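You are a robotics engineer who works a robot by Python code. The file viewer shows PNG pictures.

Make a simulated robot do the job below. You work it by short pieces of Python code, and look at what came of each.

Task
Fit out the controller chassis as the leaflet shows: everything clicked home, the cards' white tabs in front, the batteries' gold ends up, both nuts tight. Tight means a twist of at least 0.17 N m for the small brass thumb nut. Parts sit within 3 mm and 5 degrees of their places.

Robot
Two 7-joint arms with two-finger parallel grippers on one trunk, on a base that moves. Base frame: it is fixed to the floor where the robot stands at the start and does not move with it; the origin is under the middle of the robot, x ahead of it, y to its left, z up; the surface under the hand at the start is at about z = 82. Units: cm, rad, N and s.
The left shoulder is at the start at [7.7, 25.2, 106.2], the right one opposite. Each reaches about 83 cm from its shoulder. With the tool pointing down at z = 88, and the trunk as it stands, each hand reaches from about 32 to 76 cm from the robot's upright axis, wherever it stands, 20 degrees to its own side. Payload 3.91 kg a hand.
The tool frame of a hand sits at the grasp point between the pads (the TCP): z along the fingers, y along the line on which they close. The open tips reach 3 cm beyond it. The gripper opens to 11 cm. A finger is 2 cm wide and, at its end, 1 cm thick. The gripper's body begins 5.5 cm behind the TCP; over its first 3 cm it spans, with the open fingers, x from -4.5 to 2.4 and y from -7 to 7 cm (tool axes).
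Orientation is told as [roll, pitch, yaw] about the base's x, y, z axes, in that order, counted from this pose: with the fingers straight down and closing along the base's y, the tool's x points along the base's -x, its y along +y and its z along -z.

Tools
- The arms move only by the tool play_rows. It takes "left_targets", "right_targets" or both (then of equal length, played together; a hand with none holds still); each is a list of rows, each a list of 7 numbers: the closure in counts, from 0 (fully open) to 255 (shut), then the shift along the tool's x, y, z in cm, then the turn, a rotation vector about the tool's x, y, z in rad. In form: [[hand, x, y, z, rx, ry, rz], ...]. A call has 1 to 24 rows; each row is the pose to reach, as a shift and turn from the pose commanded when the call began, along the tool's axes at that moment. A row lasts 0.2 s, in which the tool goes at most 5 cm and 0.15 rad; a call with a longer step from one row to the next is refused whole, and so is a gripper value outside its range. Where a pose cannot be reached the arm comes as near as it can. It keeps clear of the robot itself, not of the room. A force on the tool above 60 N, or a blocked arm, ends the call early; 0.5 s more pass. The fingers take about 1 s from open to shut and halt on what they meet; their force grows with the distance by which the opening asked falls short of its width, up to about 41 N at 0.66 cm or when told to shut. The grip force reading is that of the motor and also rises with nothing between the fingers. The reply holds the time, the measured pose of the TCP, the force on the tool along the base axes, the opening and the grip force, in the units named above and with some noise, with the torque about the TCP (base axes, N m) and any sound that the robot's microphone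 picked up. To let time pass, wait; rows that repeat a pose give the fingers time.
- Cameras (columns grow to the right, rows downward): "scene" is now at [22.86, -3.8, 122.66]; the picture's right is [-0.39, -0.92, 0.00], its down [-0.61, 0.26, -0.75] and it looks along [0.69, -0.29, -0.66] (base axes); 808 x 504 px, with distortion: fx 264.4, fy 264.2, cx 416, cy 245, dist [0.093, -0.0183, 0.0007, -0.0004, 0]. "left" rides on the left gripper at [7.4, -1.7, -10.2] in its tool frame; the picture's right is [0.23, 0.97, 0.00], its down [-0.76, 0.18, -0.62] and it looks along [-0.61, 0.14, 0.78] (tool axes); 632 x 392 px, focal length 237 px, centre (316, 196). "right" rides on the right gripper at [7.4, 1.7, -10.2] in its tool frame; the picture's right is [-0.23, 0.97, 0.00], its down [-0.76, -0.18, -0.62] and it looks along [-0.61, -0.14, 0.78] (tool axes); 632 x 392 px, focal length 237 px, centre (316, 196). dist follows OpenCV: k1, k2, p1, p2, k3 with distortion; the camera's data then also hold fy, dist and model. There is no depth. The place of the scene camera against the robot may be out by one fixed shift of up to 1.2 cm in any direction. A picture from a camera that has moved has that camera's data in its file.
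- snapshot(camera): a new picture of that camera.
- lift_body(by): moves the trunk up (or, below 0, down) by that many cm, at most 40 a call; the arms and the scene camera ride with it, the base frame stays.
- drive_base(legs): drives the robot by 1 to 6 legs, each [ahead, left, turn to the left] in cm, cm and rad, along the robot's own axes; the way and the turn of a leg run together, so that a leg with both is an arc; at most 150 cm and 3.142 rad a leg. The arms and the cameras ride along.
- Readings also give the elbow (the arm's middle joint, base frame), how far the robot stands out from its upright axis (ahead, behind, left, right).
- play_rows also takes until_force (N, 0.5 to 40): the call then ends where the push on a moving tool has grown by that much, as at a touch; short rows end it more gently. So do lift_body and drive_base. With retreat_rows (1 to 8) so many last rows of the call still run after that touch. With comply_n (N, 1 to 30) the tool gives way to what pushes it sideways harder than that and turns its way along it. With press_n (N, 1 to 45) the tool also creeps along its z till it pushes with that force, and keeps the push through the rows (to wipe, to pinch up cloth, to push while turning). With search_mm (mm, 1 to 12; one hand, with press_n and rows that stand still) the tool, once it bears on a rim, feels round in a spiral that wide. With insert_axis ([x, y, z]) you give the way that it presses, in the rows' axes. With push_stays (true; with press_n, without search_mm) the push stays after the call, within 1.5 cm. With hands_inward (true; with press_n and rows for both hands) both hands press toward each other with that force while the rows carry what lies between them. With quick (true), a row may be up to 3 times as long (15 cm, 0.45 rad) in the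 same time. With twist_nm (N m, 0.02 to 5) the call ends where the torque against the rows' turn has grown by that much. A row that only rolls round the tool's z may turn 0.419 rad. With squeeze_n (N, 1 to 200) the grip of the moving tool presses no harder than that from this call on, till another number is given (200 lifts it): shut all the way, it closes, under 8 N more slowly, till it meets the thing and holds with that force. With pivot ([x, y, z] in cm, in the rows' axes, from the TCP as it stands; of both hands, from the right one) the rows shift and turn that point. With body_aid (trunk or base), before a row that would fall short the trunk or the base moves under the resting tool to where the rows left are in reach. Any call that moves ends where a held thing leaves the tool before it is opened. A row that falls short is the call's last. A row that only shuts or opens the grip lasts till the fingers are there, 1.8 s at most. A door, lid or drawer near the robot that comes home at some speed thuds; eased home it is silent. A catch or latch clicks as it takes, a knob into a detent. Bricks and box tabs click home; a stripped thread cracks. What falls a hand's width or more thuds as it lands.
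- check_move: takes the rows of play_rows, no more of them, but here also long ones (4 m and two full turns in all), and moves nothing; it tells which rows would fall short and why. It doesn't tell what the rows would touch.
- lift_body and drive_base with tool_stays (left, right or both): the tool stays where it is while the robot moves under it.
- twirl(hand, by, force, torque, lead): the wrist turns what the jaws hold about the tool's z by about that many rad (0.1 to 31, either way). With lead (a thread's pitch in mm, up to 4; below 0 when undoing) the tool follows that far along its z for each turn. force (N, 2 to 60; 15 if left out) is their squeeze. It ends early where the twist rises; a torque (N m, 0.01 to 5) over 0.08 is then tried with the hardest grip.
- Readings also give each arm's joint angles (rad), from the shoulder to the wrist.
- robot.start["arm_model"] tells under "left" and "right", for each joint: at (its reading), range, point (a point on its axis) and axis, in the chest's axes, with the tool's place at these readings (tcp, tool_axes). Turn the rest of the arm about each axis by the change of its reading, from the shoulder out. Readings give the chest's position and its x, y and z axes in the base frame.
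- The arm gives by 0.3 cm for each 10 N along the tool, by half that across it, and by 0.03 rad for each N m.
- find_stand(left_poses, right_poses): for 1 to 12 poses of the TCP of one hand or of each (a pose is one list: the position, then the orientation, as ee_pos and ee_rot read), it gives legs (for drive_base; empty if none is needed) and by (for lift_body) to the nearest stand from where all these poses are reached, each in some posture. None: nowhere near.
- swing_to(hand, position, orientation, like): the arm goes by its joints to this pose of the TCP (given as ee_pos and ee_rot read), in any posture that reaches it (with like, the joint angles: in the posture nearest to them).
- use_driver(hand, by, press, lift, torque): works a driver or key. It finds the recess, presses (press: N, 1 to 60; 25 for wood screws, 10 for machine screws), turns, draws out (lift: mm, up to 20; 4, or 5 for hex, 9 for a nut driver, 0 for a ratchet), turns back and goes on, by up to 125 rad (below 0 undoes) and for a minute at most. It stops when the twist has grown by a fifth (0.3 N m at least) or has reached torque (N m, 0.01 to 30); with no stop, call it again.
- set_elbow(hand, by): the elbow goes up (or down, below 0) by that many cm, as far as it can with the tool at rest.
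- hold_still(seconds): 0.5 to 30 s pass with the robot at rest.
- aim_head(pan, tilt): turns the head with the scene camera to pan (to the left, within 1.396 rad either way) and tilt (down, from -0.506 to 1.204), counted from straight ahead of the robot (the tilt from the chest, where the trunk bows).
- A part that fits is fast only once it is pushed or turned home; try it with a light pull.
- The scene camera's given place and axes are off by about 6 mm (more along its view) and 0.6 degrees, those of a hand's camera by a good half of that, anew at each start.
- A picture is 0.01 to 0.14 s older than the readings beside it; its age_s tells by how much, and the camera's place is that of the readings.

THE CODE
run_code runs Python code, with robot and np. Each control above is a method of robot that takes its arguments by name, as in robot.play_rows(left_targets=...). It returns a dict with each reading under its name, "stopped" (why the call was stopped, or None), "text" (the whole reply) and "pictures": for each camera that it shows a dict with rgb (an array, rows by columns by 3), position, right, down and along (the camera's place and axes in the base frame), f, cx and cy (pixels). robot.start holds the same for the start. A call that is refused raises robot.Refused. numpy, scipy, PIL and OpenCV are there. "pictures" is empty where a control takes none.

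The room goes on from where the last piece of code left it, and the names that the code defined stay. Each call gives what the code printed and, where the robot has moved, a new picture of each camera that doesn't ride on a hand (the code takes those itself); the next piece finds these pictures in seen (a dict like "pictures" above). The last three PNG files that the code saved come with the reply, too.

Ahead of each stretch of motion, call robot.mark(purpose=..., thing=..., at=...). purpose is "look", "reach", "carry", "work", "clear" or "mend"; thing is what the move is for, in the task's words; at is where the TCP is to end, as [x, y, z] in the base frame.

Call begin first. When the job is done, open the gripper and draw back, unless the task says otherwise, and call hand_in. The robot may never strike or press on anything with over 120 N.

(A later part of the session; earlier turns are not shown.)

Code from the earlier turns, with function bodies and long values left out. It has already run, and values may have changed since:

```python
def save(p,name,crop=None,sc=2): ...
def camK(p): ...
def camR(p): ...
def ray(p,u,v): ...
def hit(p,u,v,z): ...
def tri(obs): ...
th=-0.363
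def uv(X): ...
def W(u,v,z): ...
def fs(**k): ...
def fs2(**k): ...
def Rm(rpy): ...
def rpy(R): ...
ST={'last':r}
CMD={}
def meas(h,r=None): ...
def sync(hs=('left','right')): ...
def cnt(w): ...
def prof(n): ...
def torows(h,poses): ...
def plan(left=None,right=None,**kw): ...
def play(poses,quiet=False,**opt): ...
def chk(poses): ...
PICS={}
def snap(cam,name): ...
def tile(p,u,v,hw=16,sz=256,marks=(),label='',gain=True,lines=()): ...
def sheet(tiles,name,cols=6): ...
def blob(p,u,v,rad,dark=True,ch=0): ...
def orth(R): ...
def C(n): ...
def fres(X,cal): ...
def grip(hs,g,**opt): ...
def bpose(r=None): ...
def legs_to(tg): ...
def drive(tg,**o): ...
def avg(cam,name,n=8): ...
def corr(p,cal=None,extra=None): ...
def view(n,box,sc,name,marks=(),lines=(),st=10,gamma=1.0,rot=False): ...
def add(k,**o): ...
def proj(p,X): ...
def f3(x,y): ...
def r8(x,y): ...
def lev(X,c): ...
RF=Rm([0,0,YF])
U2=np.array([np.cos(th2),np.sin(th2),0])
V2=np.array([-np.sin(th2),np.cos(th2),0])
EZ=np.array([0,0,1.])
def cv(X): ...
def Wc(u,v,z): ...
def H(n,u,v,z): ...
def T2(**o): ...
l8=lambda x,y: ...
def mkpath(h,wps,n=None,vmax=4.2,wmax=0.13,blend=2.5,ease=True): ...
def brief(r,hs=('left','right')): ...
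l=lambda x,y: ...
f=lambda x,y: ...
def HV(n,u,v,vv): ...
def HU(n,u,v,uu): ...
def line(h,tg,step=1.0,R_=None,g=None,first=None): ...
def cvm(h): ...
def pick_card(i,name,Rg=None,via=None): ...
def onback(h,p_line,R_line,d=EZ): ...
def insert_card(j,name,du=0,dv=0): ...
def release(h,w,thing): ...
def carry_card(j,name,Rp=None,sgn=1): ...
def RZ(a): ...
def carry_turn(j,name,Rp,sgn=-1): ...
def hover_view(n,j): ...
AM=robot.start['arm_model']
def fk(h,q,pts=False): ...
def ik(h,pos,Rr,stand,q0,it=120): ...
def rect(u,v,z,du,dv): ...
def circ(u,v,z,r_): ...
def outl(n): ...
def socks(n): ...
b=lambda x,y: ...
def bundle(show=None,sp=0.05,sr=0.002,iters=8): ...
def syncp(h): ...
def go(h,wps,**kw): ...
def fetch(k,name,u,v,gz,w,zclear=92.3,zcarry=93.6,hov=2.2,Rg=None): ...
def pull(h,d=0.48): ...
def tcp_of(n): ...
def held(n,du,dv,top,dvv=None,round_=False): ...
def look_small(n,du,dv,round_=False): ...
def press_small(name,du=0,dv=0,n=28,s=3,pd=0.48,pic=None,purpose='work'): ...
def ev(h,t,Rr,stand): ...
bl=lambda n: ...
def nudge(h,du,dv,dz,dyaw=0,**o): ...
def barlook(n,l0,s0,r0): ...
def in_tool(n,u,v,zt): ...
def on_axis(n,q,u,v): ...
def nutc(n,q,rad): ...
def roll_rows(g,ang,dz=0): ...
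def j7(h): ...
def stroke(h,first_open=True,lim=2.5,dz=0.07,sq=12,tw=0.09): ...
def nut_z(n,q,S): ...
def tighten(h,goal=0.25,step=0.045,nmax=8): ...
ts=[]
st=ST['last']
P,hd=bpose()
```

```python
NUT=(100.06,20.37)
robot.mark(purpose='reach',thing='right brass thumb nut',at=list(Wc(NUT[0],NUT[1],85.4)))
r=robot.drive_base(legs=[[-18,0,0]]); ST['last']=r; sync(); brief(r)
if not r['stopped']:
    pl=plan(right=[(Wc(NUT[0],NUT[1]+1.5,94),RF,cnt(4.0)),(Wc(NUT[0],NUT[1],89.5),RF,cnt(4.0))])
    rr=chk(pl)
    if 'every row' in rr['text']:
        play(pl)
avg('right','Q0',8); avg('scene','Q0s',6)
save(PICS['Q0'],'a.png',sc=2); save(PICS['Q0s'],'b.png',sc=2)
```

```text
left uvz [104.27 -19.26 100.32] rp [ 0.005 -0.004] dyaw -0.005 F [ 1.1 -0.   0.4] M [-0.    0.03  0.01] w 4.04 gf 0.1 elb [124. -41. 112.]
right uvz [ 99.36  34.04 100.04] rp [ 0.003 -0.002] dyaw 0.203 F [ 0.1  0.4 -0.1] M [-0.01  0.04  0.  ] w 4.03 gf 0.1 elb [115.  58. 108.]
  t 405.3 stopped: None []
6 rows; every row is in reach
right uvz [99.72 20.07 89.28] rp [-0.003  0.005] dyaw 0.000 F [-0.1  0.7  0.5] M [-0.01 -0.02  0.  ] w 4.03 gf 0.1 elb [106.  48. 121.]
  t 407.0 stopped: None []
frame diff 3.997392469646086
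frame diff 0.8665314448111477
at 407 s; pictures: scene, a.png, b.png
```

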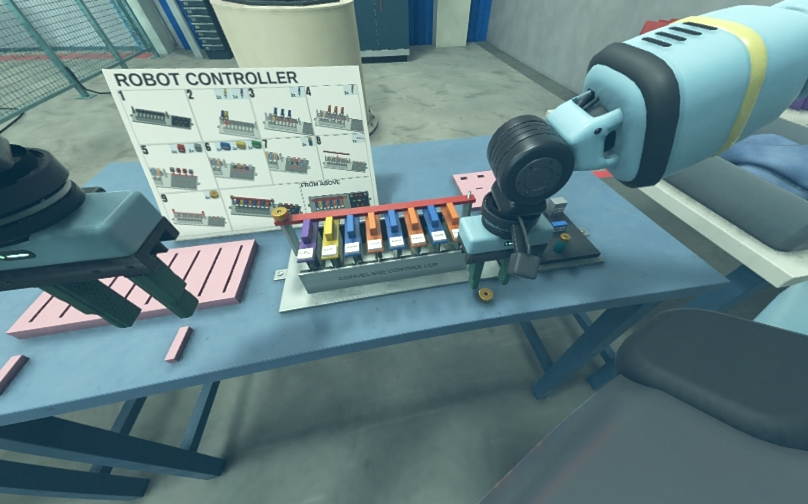

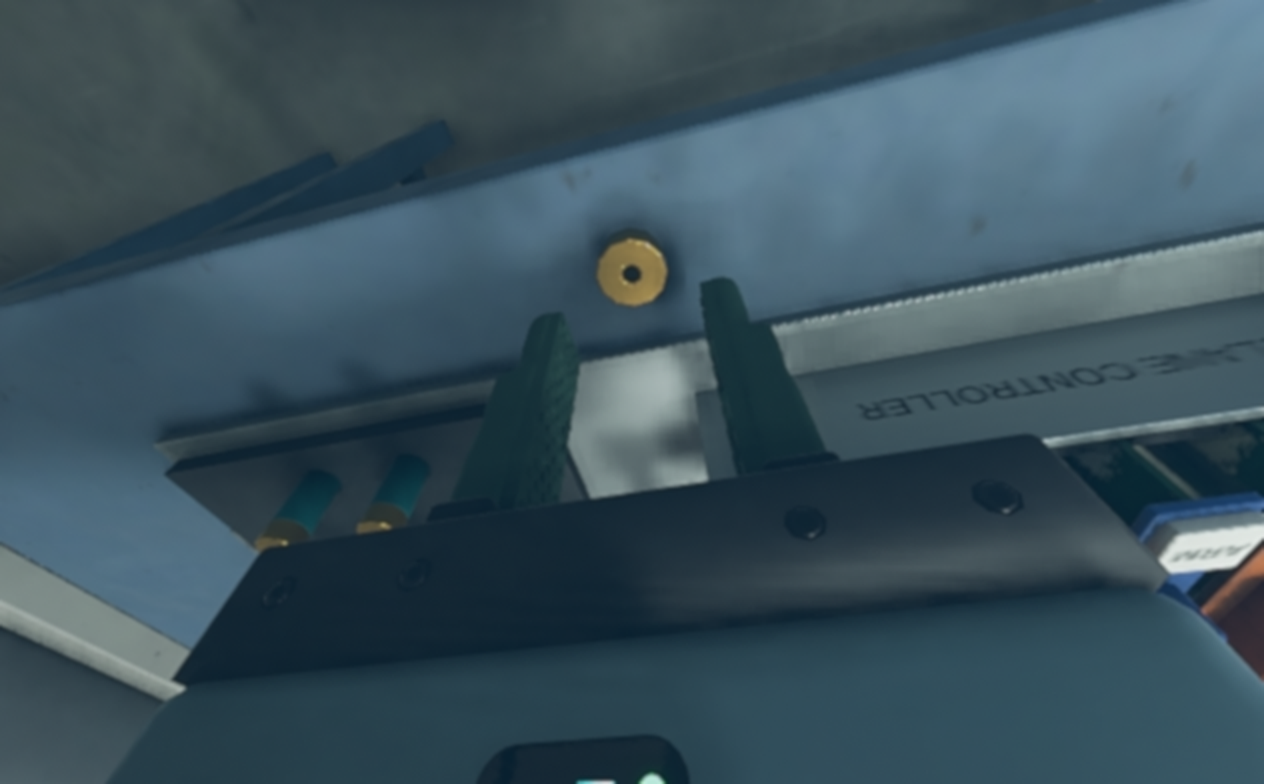

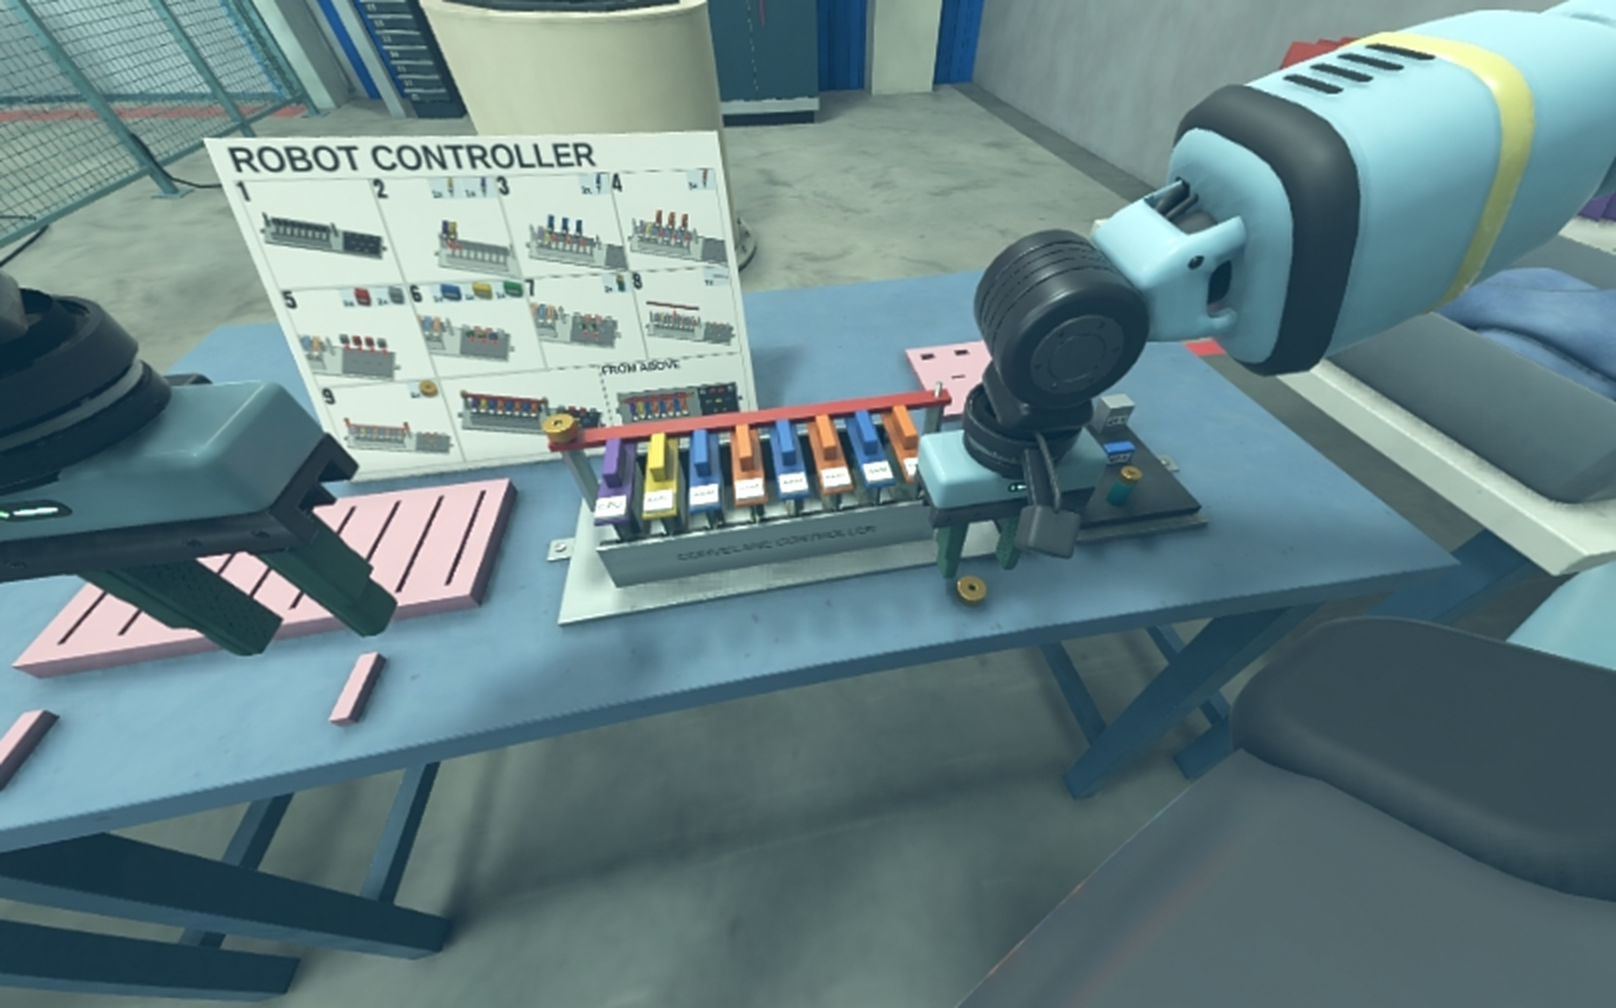

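```python
avg('right','Q0',12); avg('scene','Q0s',12)
print('tcp cam',cv(tcp_of('Q0')[0]).round(2),'reading',cvm('right'))
a=blob(PICS['Q0'],316,137,8); b=blob(PICS['Q0s'],486,294,4)
print(a,b); print(T2(Q0=a,Q0s=b))
for z in (83.2,83.45,83.6): print(z,H('Q0',*a,z).round(2),H('Q0s',*b,z).round(2))
view('Q0',(270,75,370,165),10,'a.png',marks=[a])
view('Q0s',(262,198,306,234),24,'b.png',gamma=0.8,st=5)
view('Q0s',(465,278,509,314),24,'c.png',gamma=0.8,st=5,marks=[b])
```

```text
frame diff 3.2159393029363645
frame diff 0.8659977604903347
tcp cam [99.79 20.2  89.34] reading [99.716 20.068 89.28 ]
(np.float64(316.0637427221795), np.float64(136.99644348017134)) (np.float64(485.94833625218905), np.float64(293.77787507297137))
(array([100.38,  20.24,  83.95]), [[-0.0, -0.0], [-0.0, -0.0]])
83.2 [100.05  20.32  83.2 ] [99.94 20.55 83.2 ]
83.45 [100.16  20.29  83.45] [100.09  20.45  83.45]
83.6 [100.23  20.28  83.6 ] [100.18  20.39  83.6 ]
at 407 s; pictures: a.png, b.png, c.png
```

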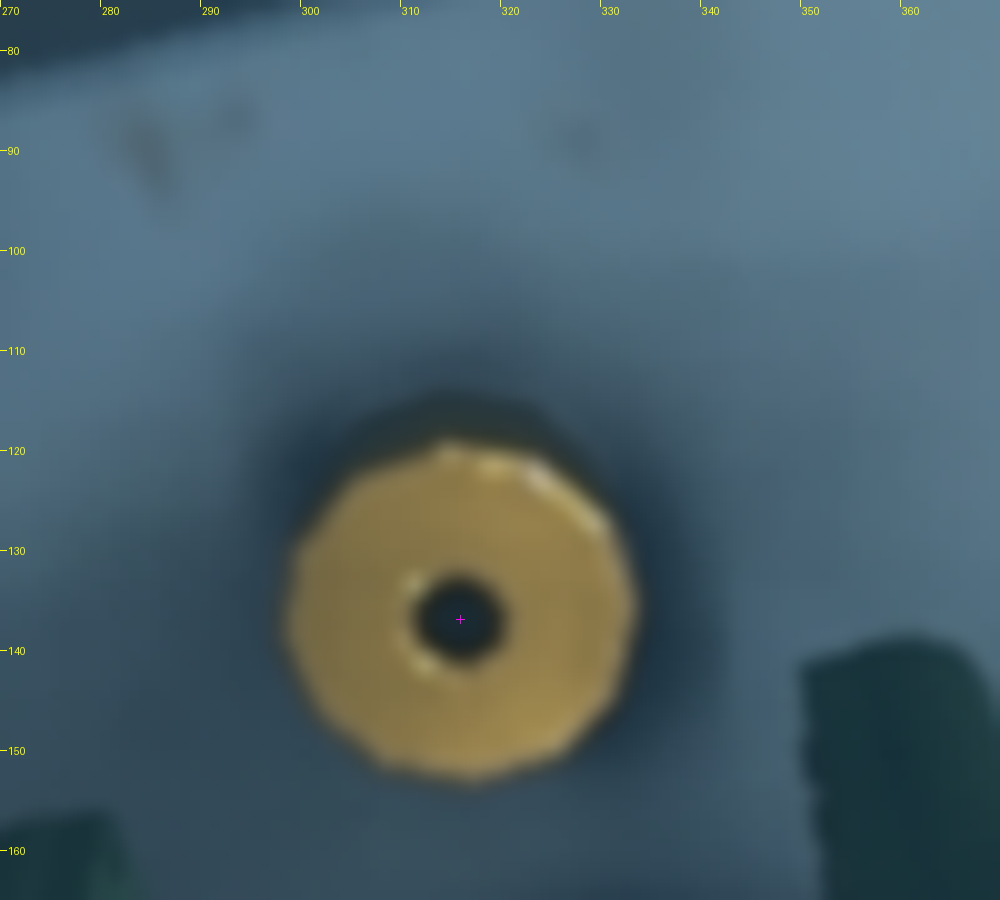

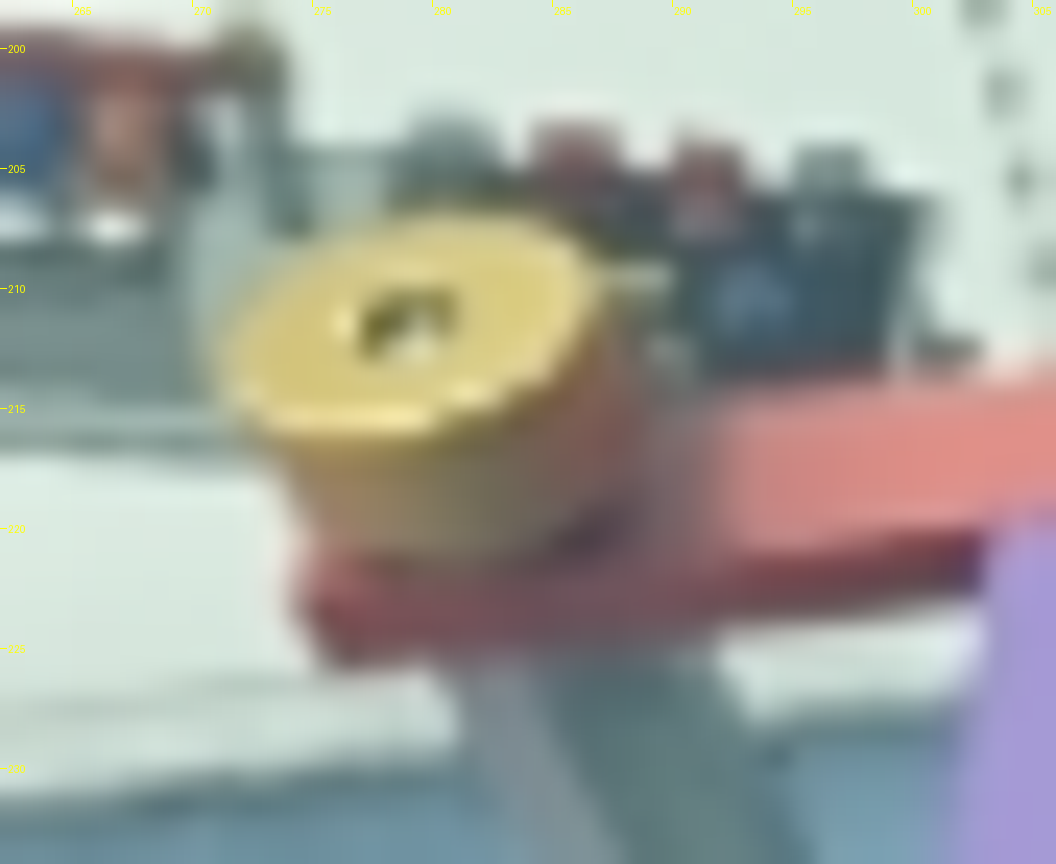

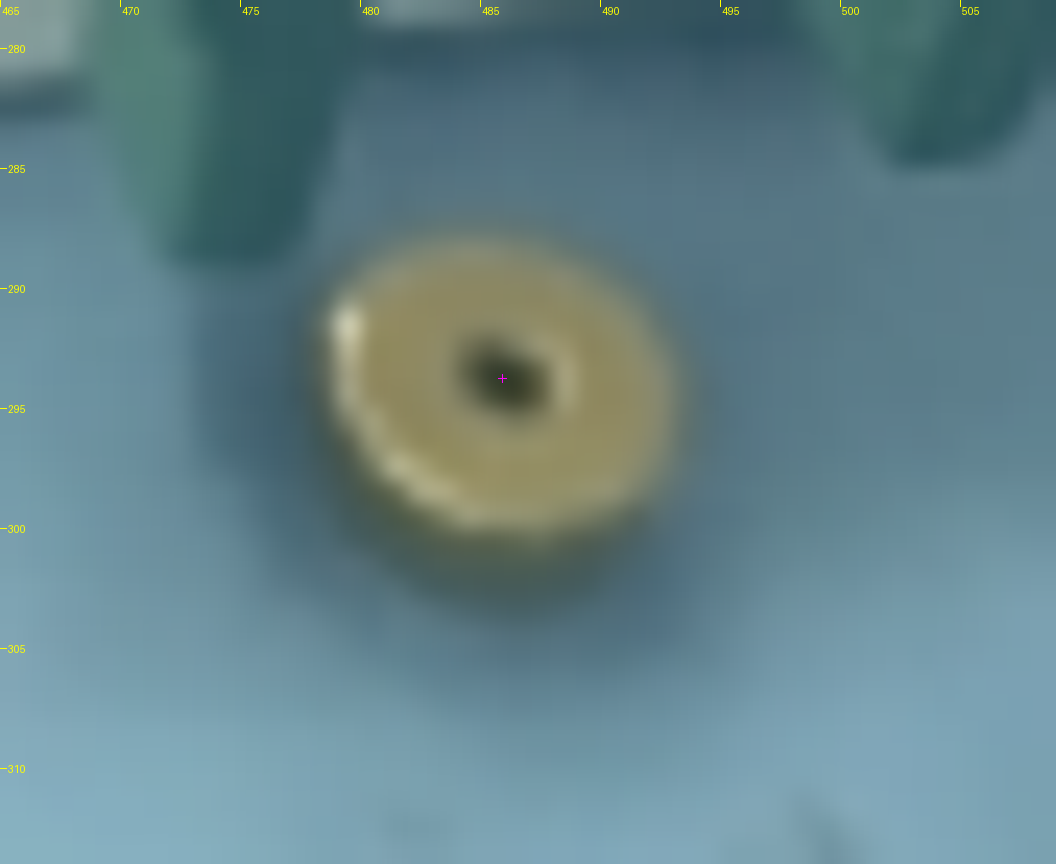

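```python
t0=cv(tcp_of('Q0')[0]); d=np.array([100.13,20.30,85.4])-t0
c0=CMD['right'][0]; tg=c0+U2*d[0]+V2*d[1]+EZ*d[2]
robot.mark(purpose='reach',thing='right brass thumb nut',at=list(Wc(100.13,20.30,85.4)))
r=play(plan(right=[(tg,RF,cnt(4.0),2.5)]))
avg('right','Q1',12)
print('tcp cam',cv(tcp_of('Q1')[0]).round(2))
a1=blob(PICS['Q1'],312,168,10); print(a1, T2(Q0=a,Q1=a1), in_tool('Q1',*a1,1.93))
view('Q1',(240,90,400,220),7,'a.png',marks=[a1])
save(PICS['Q1'],'b.png',sc=2)
```

```text
right uvz [100.02  20.53  85.37] rp [-0.003  0.006] dyaw 0.000 F [ 0.5  0.4 -0.5] M [0.01 0.02 0.  ] w 4.03 gf 0.0 elb [105.  47. 119.]
  t 407.8 stopped: None []
frame diff 4.538915170498579
tcp cam [100.1   20.38  85.36]
(np.float64(319.33284438775513), np.float64(170.47589285714287)) (array([100.22,  20.3 ,  83.57]), [[-0.3, 0.0], [0.3, -0.0]]) [0.023 0.053 1.93 ]
at 408 s; pictures: scene, a.png, b.png
```

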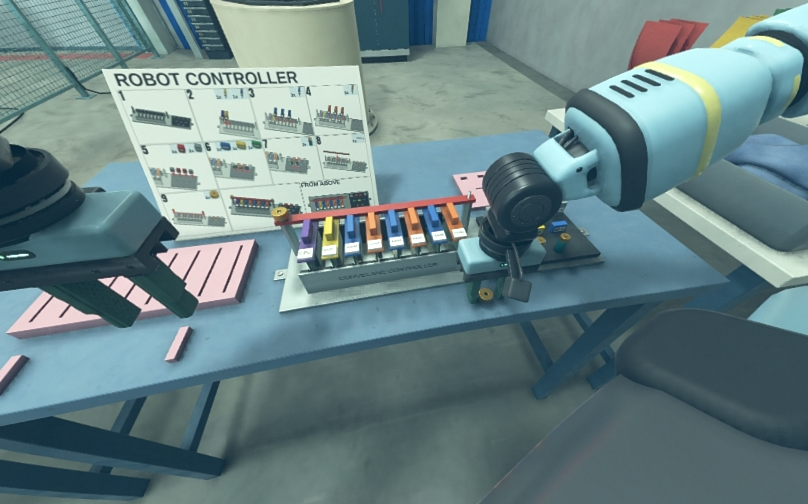

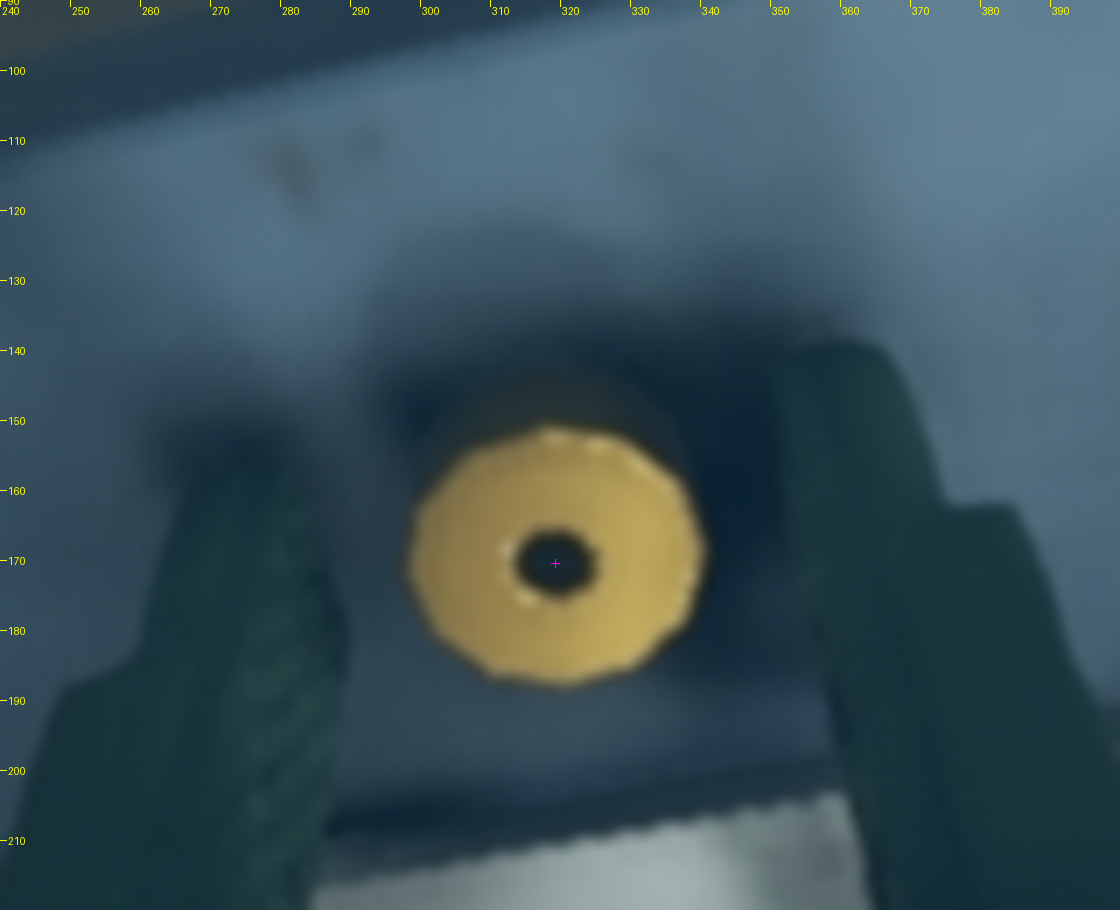

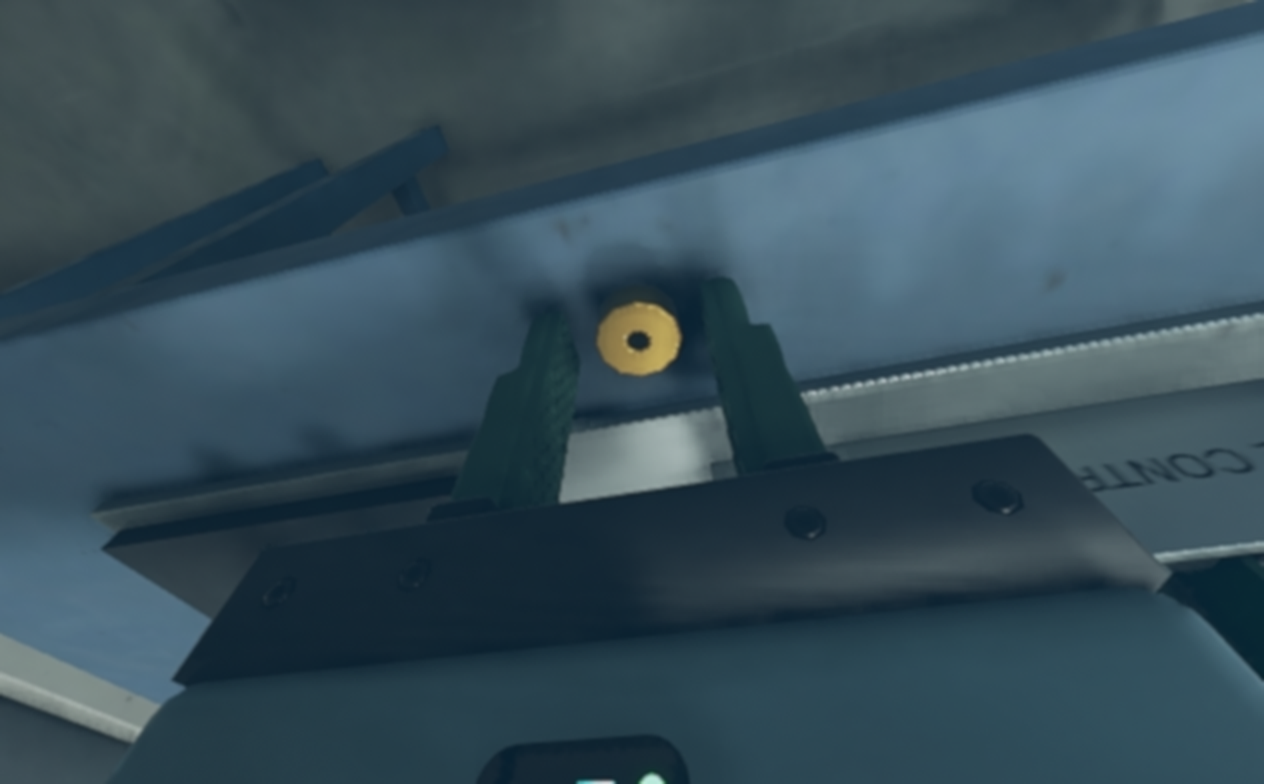

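```python
avg('right','Q1',24)
a1=blob(PICS['Q1'],319,170,9); print('nut',T2(Q0=a,Q1=a1))
for p0,p1,r0,r1 in [((285,89),(282,114),6,8),((488,113.5),(527,140),7,8)]:
    q0=blob(PICS['Q0'],*p0,r0,ch=2); q1=blob(PICS['Q1'],*p1,r1,ch=2); print(np.round(q0,1),np.round(q1,1),T2(Q0=q0,Q1=q1))
# dense photometric plane-height scan on the table, and on the nut top
import cv2
def warp(n,us,vs,z):
    p=C(n); A=np.asarray(p['rgb']).astype(np.float32)
    UU,VV=np.meshgrid(us,vs); X=np.array([Wc(u,v,z) for u,v in zip(UU.ravel(),VV.ravel())]); d=X-np.array(p['position'])
    x=d@np.array(p['right']);y=d@np.array(p['down']);w=d@np.array(p['along'])
    q0=np.array(proj(p,X[0])).ravel(); uu=p['f']*x/w+p['cx']; vv=p['f']*y/w+p['cy']; off=q0-np.array([uu[0],vv[0]])
    return cv2.remap(A,(uu+off[0]-0.5).reshape(UU.shape).astype(np.float32),(vv+off[1]-0.5).reshape(UU.shape).astype(np.float32),cv2.INTER_CUBIC)
def ncc(n0,n1,us,vs,z,chroma=True):
    o=[]
    for n in (n0,n1):
        A=warp(n,us,vs,z); g=np.log(A[...,0]+5)-np.log(A[...,2]+5) if chroma else A.mean(2); g=cv2.GaussianBlur(g,(0,0),1.5)-cv2.GaussianBlur(g,(0,0),8); o.append((g-g.mean())/g.std())
    return (o[0]*o[1]).mean()
for name,(u0,v0,hw),zs in [('speck1',(*H('Q0',286,89,82.1)[:2],1.0),np.arange(81.4,83.01,0.1)),('speck2',(*H('Q0',488,113.5,82.1)[:2],1.0),np.arange(81.4,83.01,0.1)),('nut',(100.2,20.3,1.5),np.arange(82.8,84.3,0.1))]:
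    us=np.linspace(u0-hw,u0+hw,50); vs=np.linspace(v0-hw,v0+hw,50)
    s=[ncc('Q0','Q1',us,vs,z) for z in zs]; print(name,zs[int(np.argmax(s))].round(2),np.round(s,3))
view('Q1',(285,130,355,195),14,'a.png',gamma=0.5)
```

```text
frame diff 3.0316953521915093
nut (array([100.22,  20.3 ,  83.57]), [[-0.3, 0.0], [0.3, -0.0]])
[284.8  90. ] [281.8 114.2] (array([103.36,  21.75,  82.08]), [[-0.0, -0.0], [0.0, 0.0]])
[488.8 113.2] [527.1 140.7] (array([98.35,  7.71, 81.71]), [[-0.3, 0.3], [0.4, -0.3]])
speck1 82.0 [0.888 0.904 0.921 0.935 0.946 0.952 0.955 0.953 0.949 0.942 0.935 0.929 0.923 0.917 0.911 0.906 0.903]
speck2 81.7 [0.915 0.934 0.943 0.945 0.936 0.915 0.875 0.828 0.772 0.703 0.631 0.557 0.496 0.433 0.355 0.238 0.079]
nut 83.5 [0.93  0.94  0.95  0.958 0.966 0.973 0.979 0.982 0.981 0.978 0.972 0.963 0.952 0.938 0.923]
at 408 s; pictures: a.png
```

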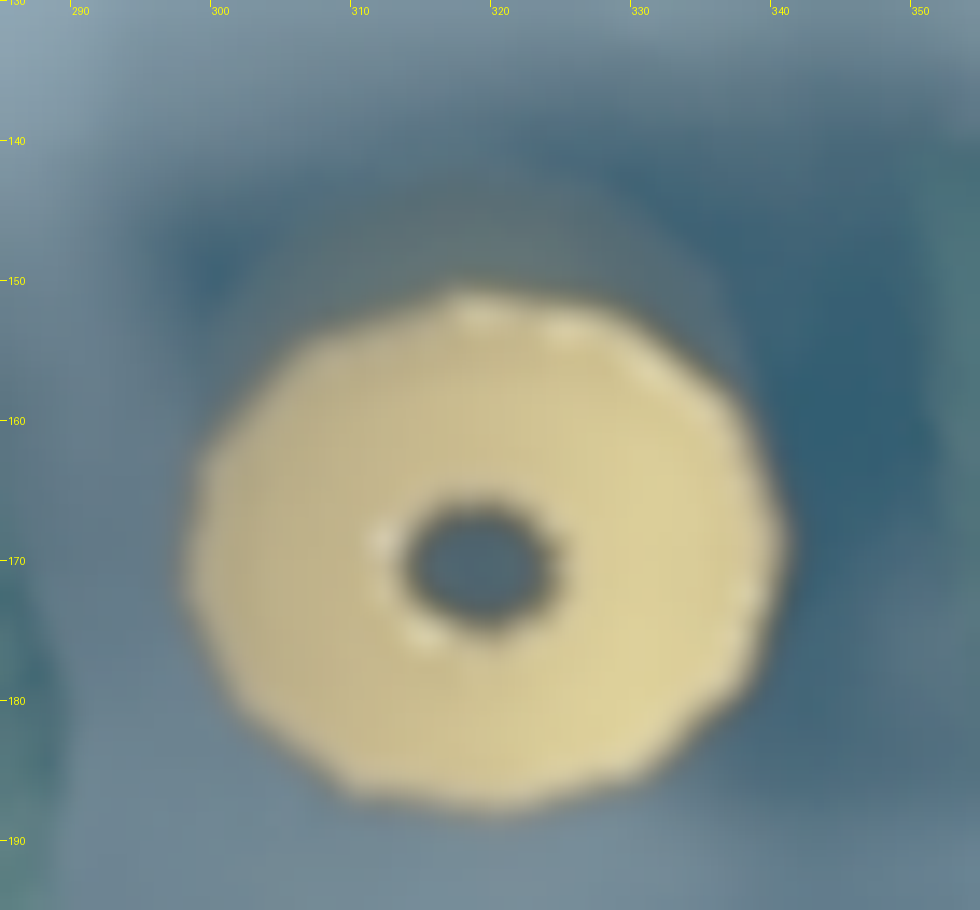

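```python
robot.mark(purpose='reach',thing='right brass thumb nut',at=list(meas('right')[0]))
r=grip(['right'],255,squeeze_n=25)
avg('right','Q2',8); a2=blob(PICS['Q2'],319,170,9); print(a2,in_tool('Q2',*a2,1.82))
assert 2.2<r['right_gripper_width']<2.6
off=CMD['right'][0]-tcp_of('Q2')[0]; print('cmd-cam',cv(off).round(2))
robot.mark(purpose='carry',thing='right brass thumb nut',at=list(Wc(83.6,21.5,97.2)))
go('right',[(Wc(99.8,20.4,95)+off,RF,255),(Wc(94,20.8,98.6)+off,RF,255),(Wc(85.2,21.4,98.4)+off,RF,255),(Wc(83.6,21.5,97.3)+off,RF,255,2.0)])
avg('right','Q3',12); avg('scene','Q3s',8)
print('tcp cam',cv(tcp_of('Q3')[0]).round(2))
view('Q3',(260,110,380,210),9,'a.png',gamma=0.8)
view('Q3s',(440,160,500,215),16,'b.png',gamma=0.8,st=5)
```

```text
right uvz [100.03  20.53  85.4 ] rp [-0.003  0.005] dyaw 0.000 F [-0.5  0.9  0.3] M [ 0.    0.   -0.03] w 2.39 gf 22.2 elb [105.  47. 119.]
  t 409.0 stopped: None []
frame diff 3.5032600856798415
(np.float64(318.3693516860762), np.float64(171.50126476240538)) [ 0.035 -0.003  1.82 ]
cmd-cam [0.3  0.08 0.17]
right uvz [83.38 21.62 97.16] rp [-0.002  0.005] dyaw 0.000 F [-0.3  0.1 -0.3] M [-0.02 -0.01 -0.01] w 2.38 gf 23.3 elb [104.  44. 122.]
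  t 411.3 stopped: None []
frame diff 9.257990775424094
frame diff 0.8679507831735555
tcp cam [83.51 21.55 97.29]
at 411 s; pictures: scene, a.png, b.png
```

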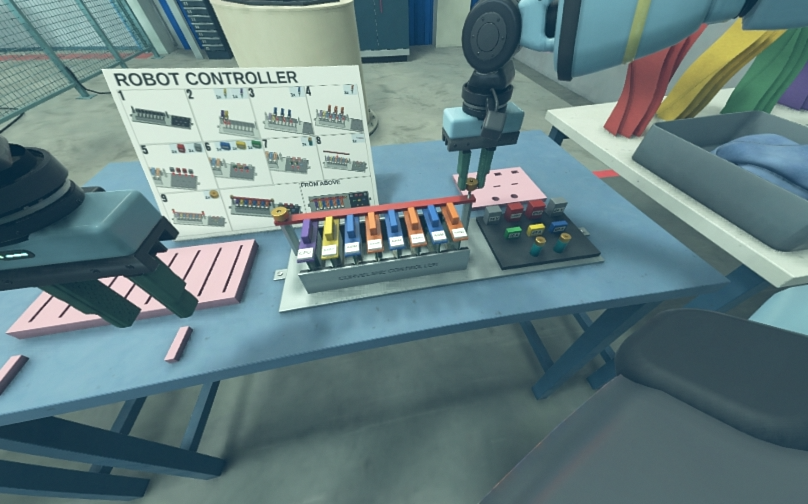

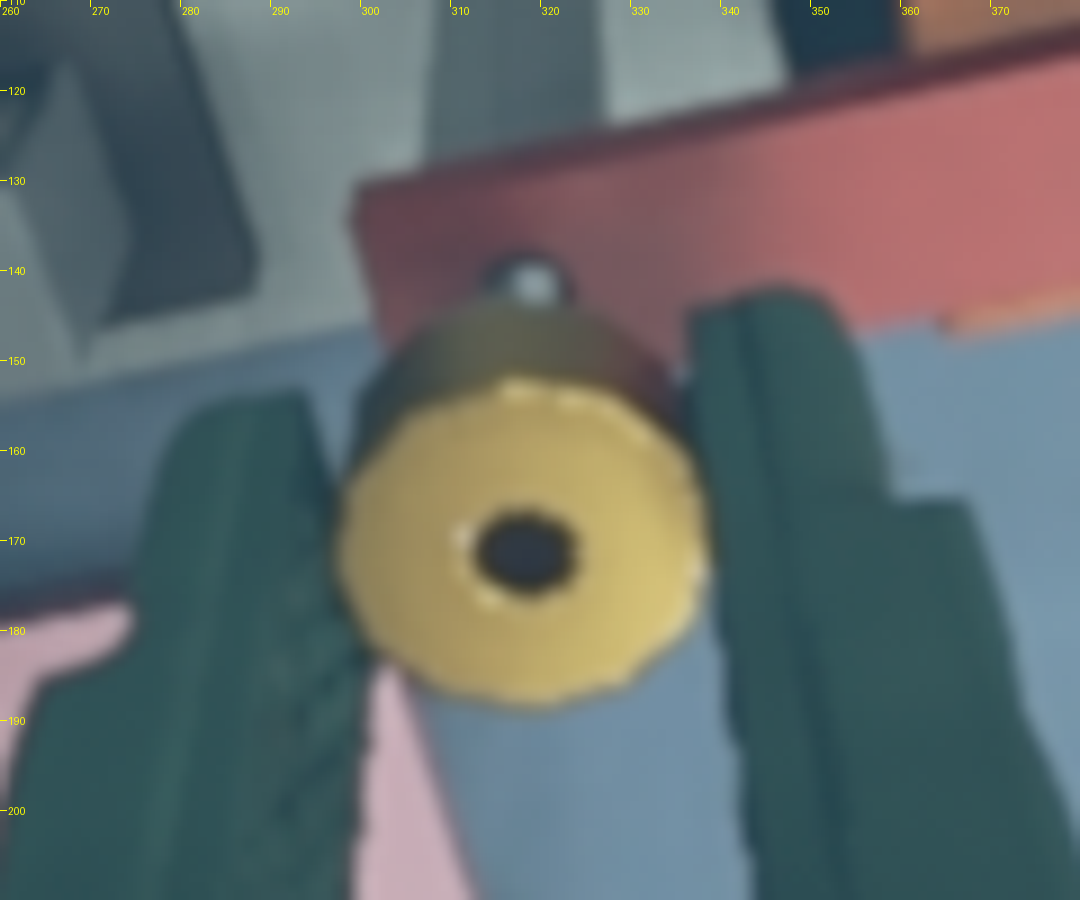

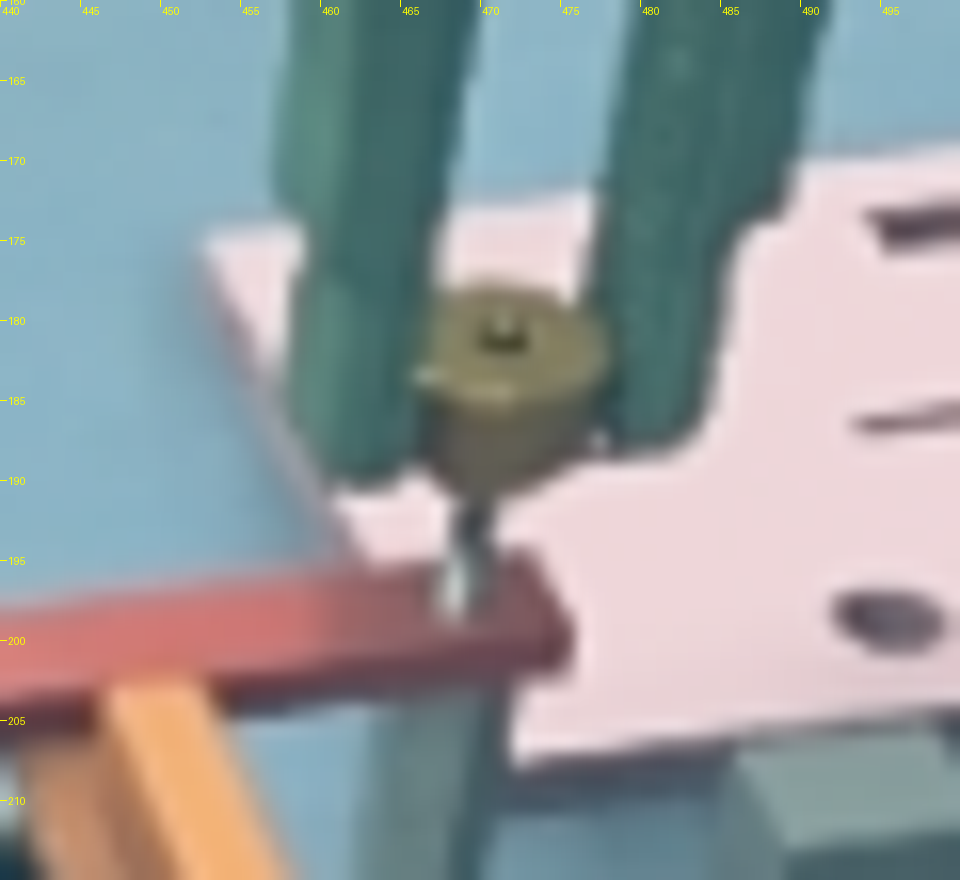

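```python
avg('right','Q3',20)
a3=blob(PICS['Q3'],318,171,9); Pq,Rq=tcp_of('Q3'); nt=in_tool('Q3',*a3,1.82); NT=Pq+Rq@nt
print('nut top',a3,nt.round(3),cv(NT).round(2),'axis',cv(Rq[:,2]).round(4))
NB=NT+Rq[:,2]*1.6; print('nut bottom',cv(NB).round(2))
# stud from the earlier right-camera picture
sp=blob(PICS['P0r'],399,112,5,dark=False,ch=1); print('P0r stud top',np.round(sp,1),H('P0r',*sp,93.29).round(2))
def ring(n,c,r,k=40): return [np.array(proj(C(n),c+r*(U2*np.cos(t)+V2*np.sin(t)))).ravel() for t in np.linspace(0,2*np.pi,k)]
cN=cv(NB)
def ov(n,u,v): return [ring(n,Wc(u,v,91.91),0.3),ring(n,Wc(u,v,93.29),0.3)]
print('hole near edge',H('Q3',318.6,137.8,91.91).round(2),'left',H('Q3',313.3,142,91.91).round(2),'right',H('Q3',324,142,91.91).round(2))
print('bar near top edge',H('Q3',300,133.3,91.91).round(2),H('Q3',360,122,91.91).round(2),' far edge',H('Q3',360,146.5,91.91).round(2),'end',H('Q3',301,144,91.91).round(2))
sS=(469.5,192.0)
view('Q3',(290,120,350,165),18,'a.png',gamma=0.7,lines=ov('Q3',cN[0],cN[1]),st=5)
view('P0r',(375,85,425,125),20,'b.png',gamma=0.8,lines=ov('P0r',cN[0],cN[1]),st=5)
b3=blob(PICS['Q3s'],471.4,181.2,3); print('scene: nut hole',np.round(b3,1),H('Q3s',*b3,cv(NT)[2]).round(2))
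view('Q0s',(455,182,485,207),32,'c.png',gamma=1.0,lines=ov('Q0s',cN[0],cN[1]),st=5)
```

```text
frame diff 0.885871437182468
nut top (np.float64(318.43378959095975), np.float64(171.48949546395036)) [0.035 0.001 1.82 ] [83.56 21.55 95.47] axis [ 0.005  0.003 -1.   ]
nut bottom [83.57 21.56 93.87]
P0r stud top [400.4 112.9] [83.58 21.35 93.29]
hole near edge [84.02 21.43 91.91] left [83.79 21.86 91.91] right [83.63 21.13 91.91]
bar near top edge [84.62 22.59 91.91] [84.49 18.53 91.91]  far edge [82.72 18.74 91.91] end [83.84 22.74 91.91]
scene: nut hole [471.5 181.2] [83.53 21.56 95.47]
at 411 s; pictures: a.png, b.png, c.png
```

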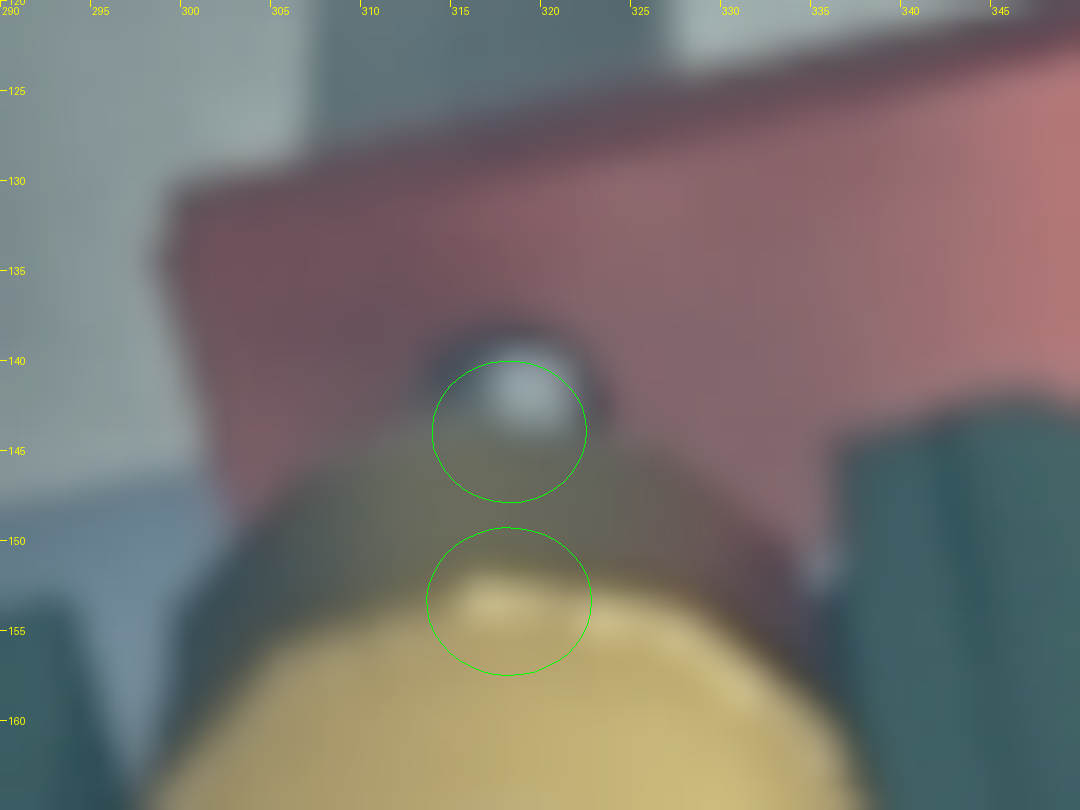

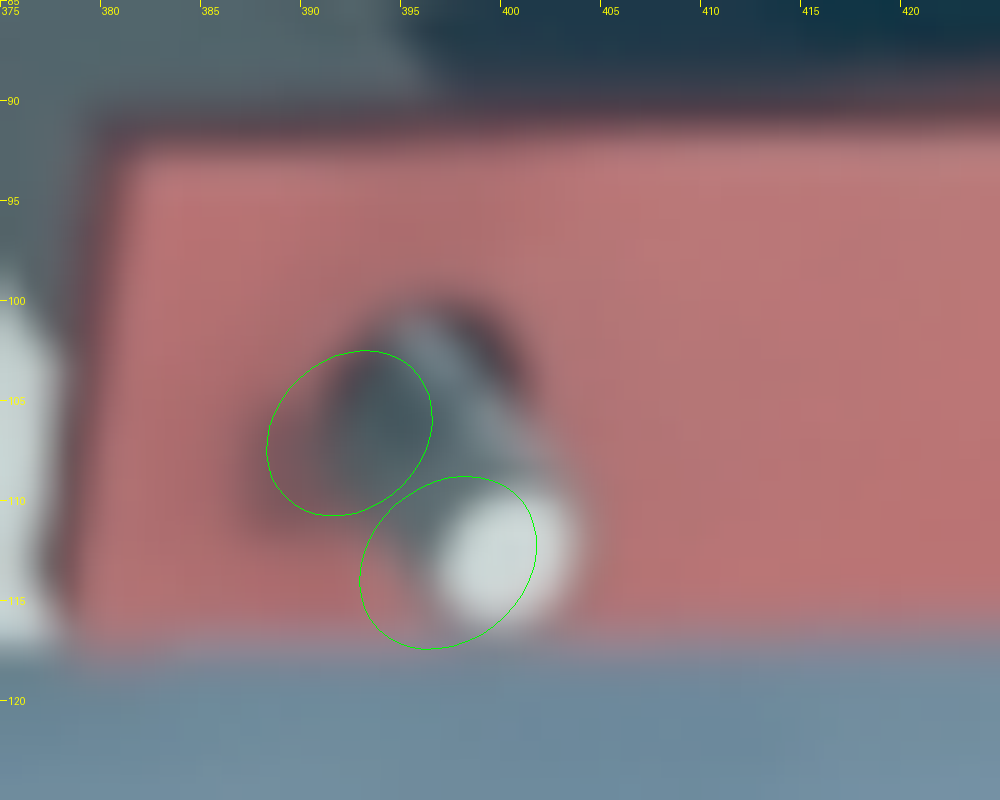

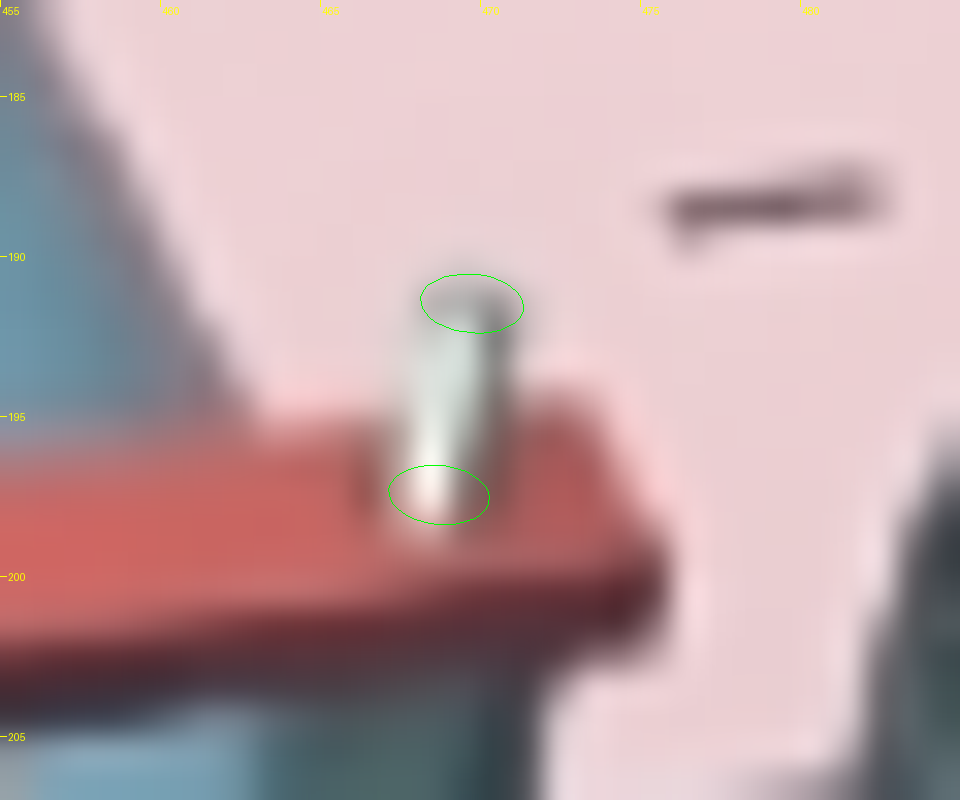

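```python
print('rib corner',H('P0r',468,75.5,92.8).round(2), 'j7',j7('right'))
robot.mark(purpose='carry',thing='right brass thumb nut',at=list(Wc(83.6,21.5,95.8)))
rows=[[255,0.06,0.05,0.25,0,0,0]]*6
r=robot.play_rows(right_targets=rows,press_n=5); ST['last']=r; sync(['right']); brief(r,['right'])
avg('right','Q4',10); avg('scene','Q4s',6)
a4=blob(PICS['Q4'],318,171,9); Pq,Rq=tcp_of('Q4'); print('tcp cam',cv(Pq).round(2),'hole px',np.round(a4,2),in_tool('Q4',*a4,1.82).round(3))
view('Q4',(260,110,380,210),9,'a.png',gamma=0.8)
view('Q4s',(440,160,500,215),16,'b.png',gamma=0.8,st=5)
```

```text
rib corner [85.74 17.28 92.8 ] j7 0.899
right uvz [83.58 21.54 95.93] rp [-0.003  0.006] dyaw 0.000 F [0.  0.  0.8] M [ 0.05 -0.04  0.  ] w 2.38 gf 22.5 elb [104.  43. 122.]
  t 412.7 stopped: None []
frame diff 2.9031284982347367
frame diff 0.8683371313321808
tcp cam [83.68 21.49 95.83] hole px [318.27 171.32] [ 0.048 -0.005  1.82 ]
at 413 s; pictures: scene, a.png, b.png
```

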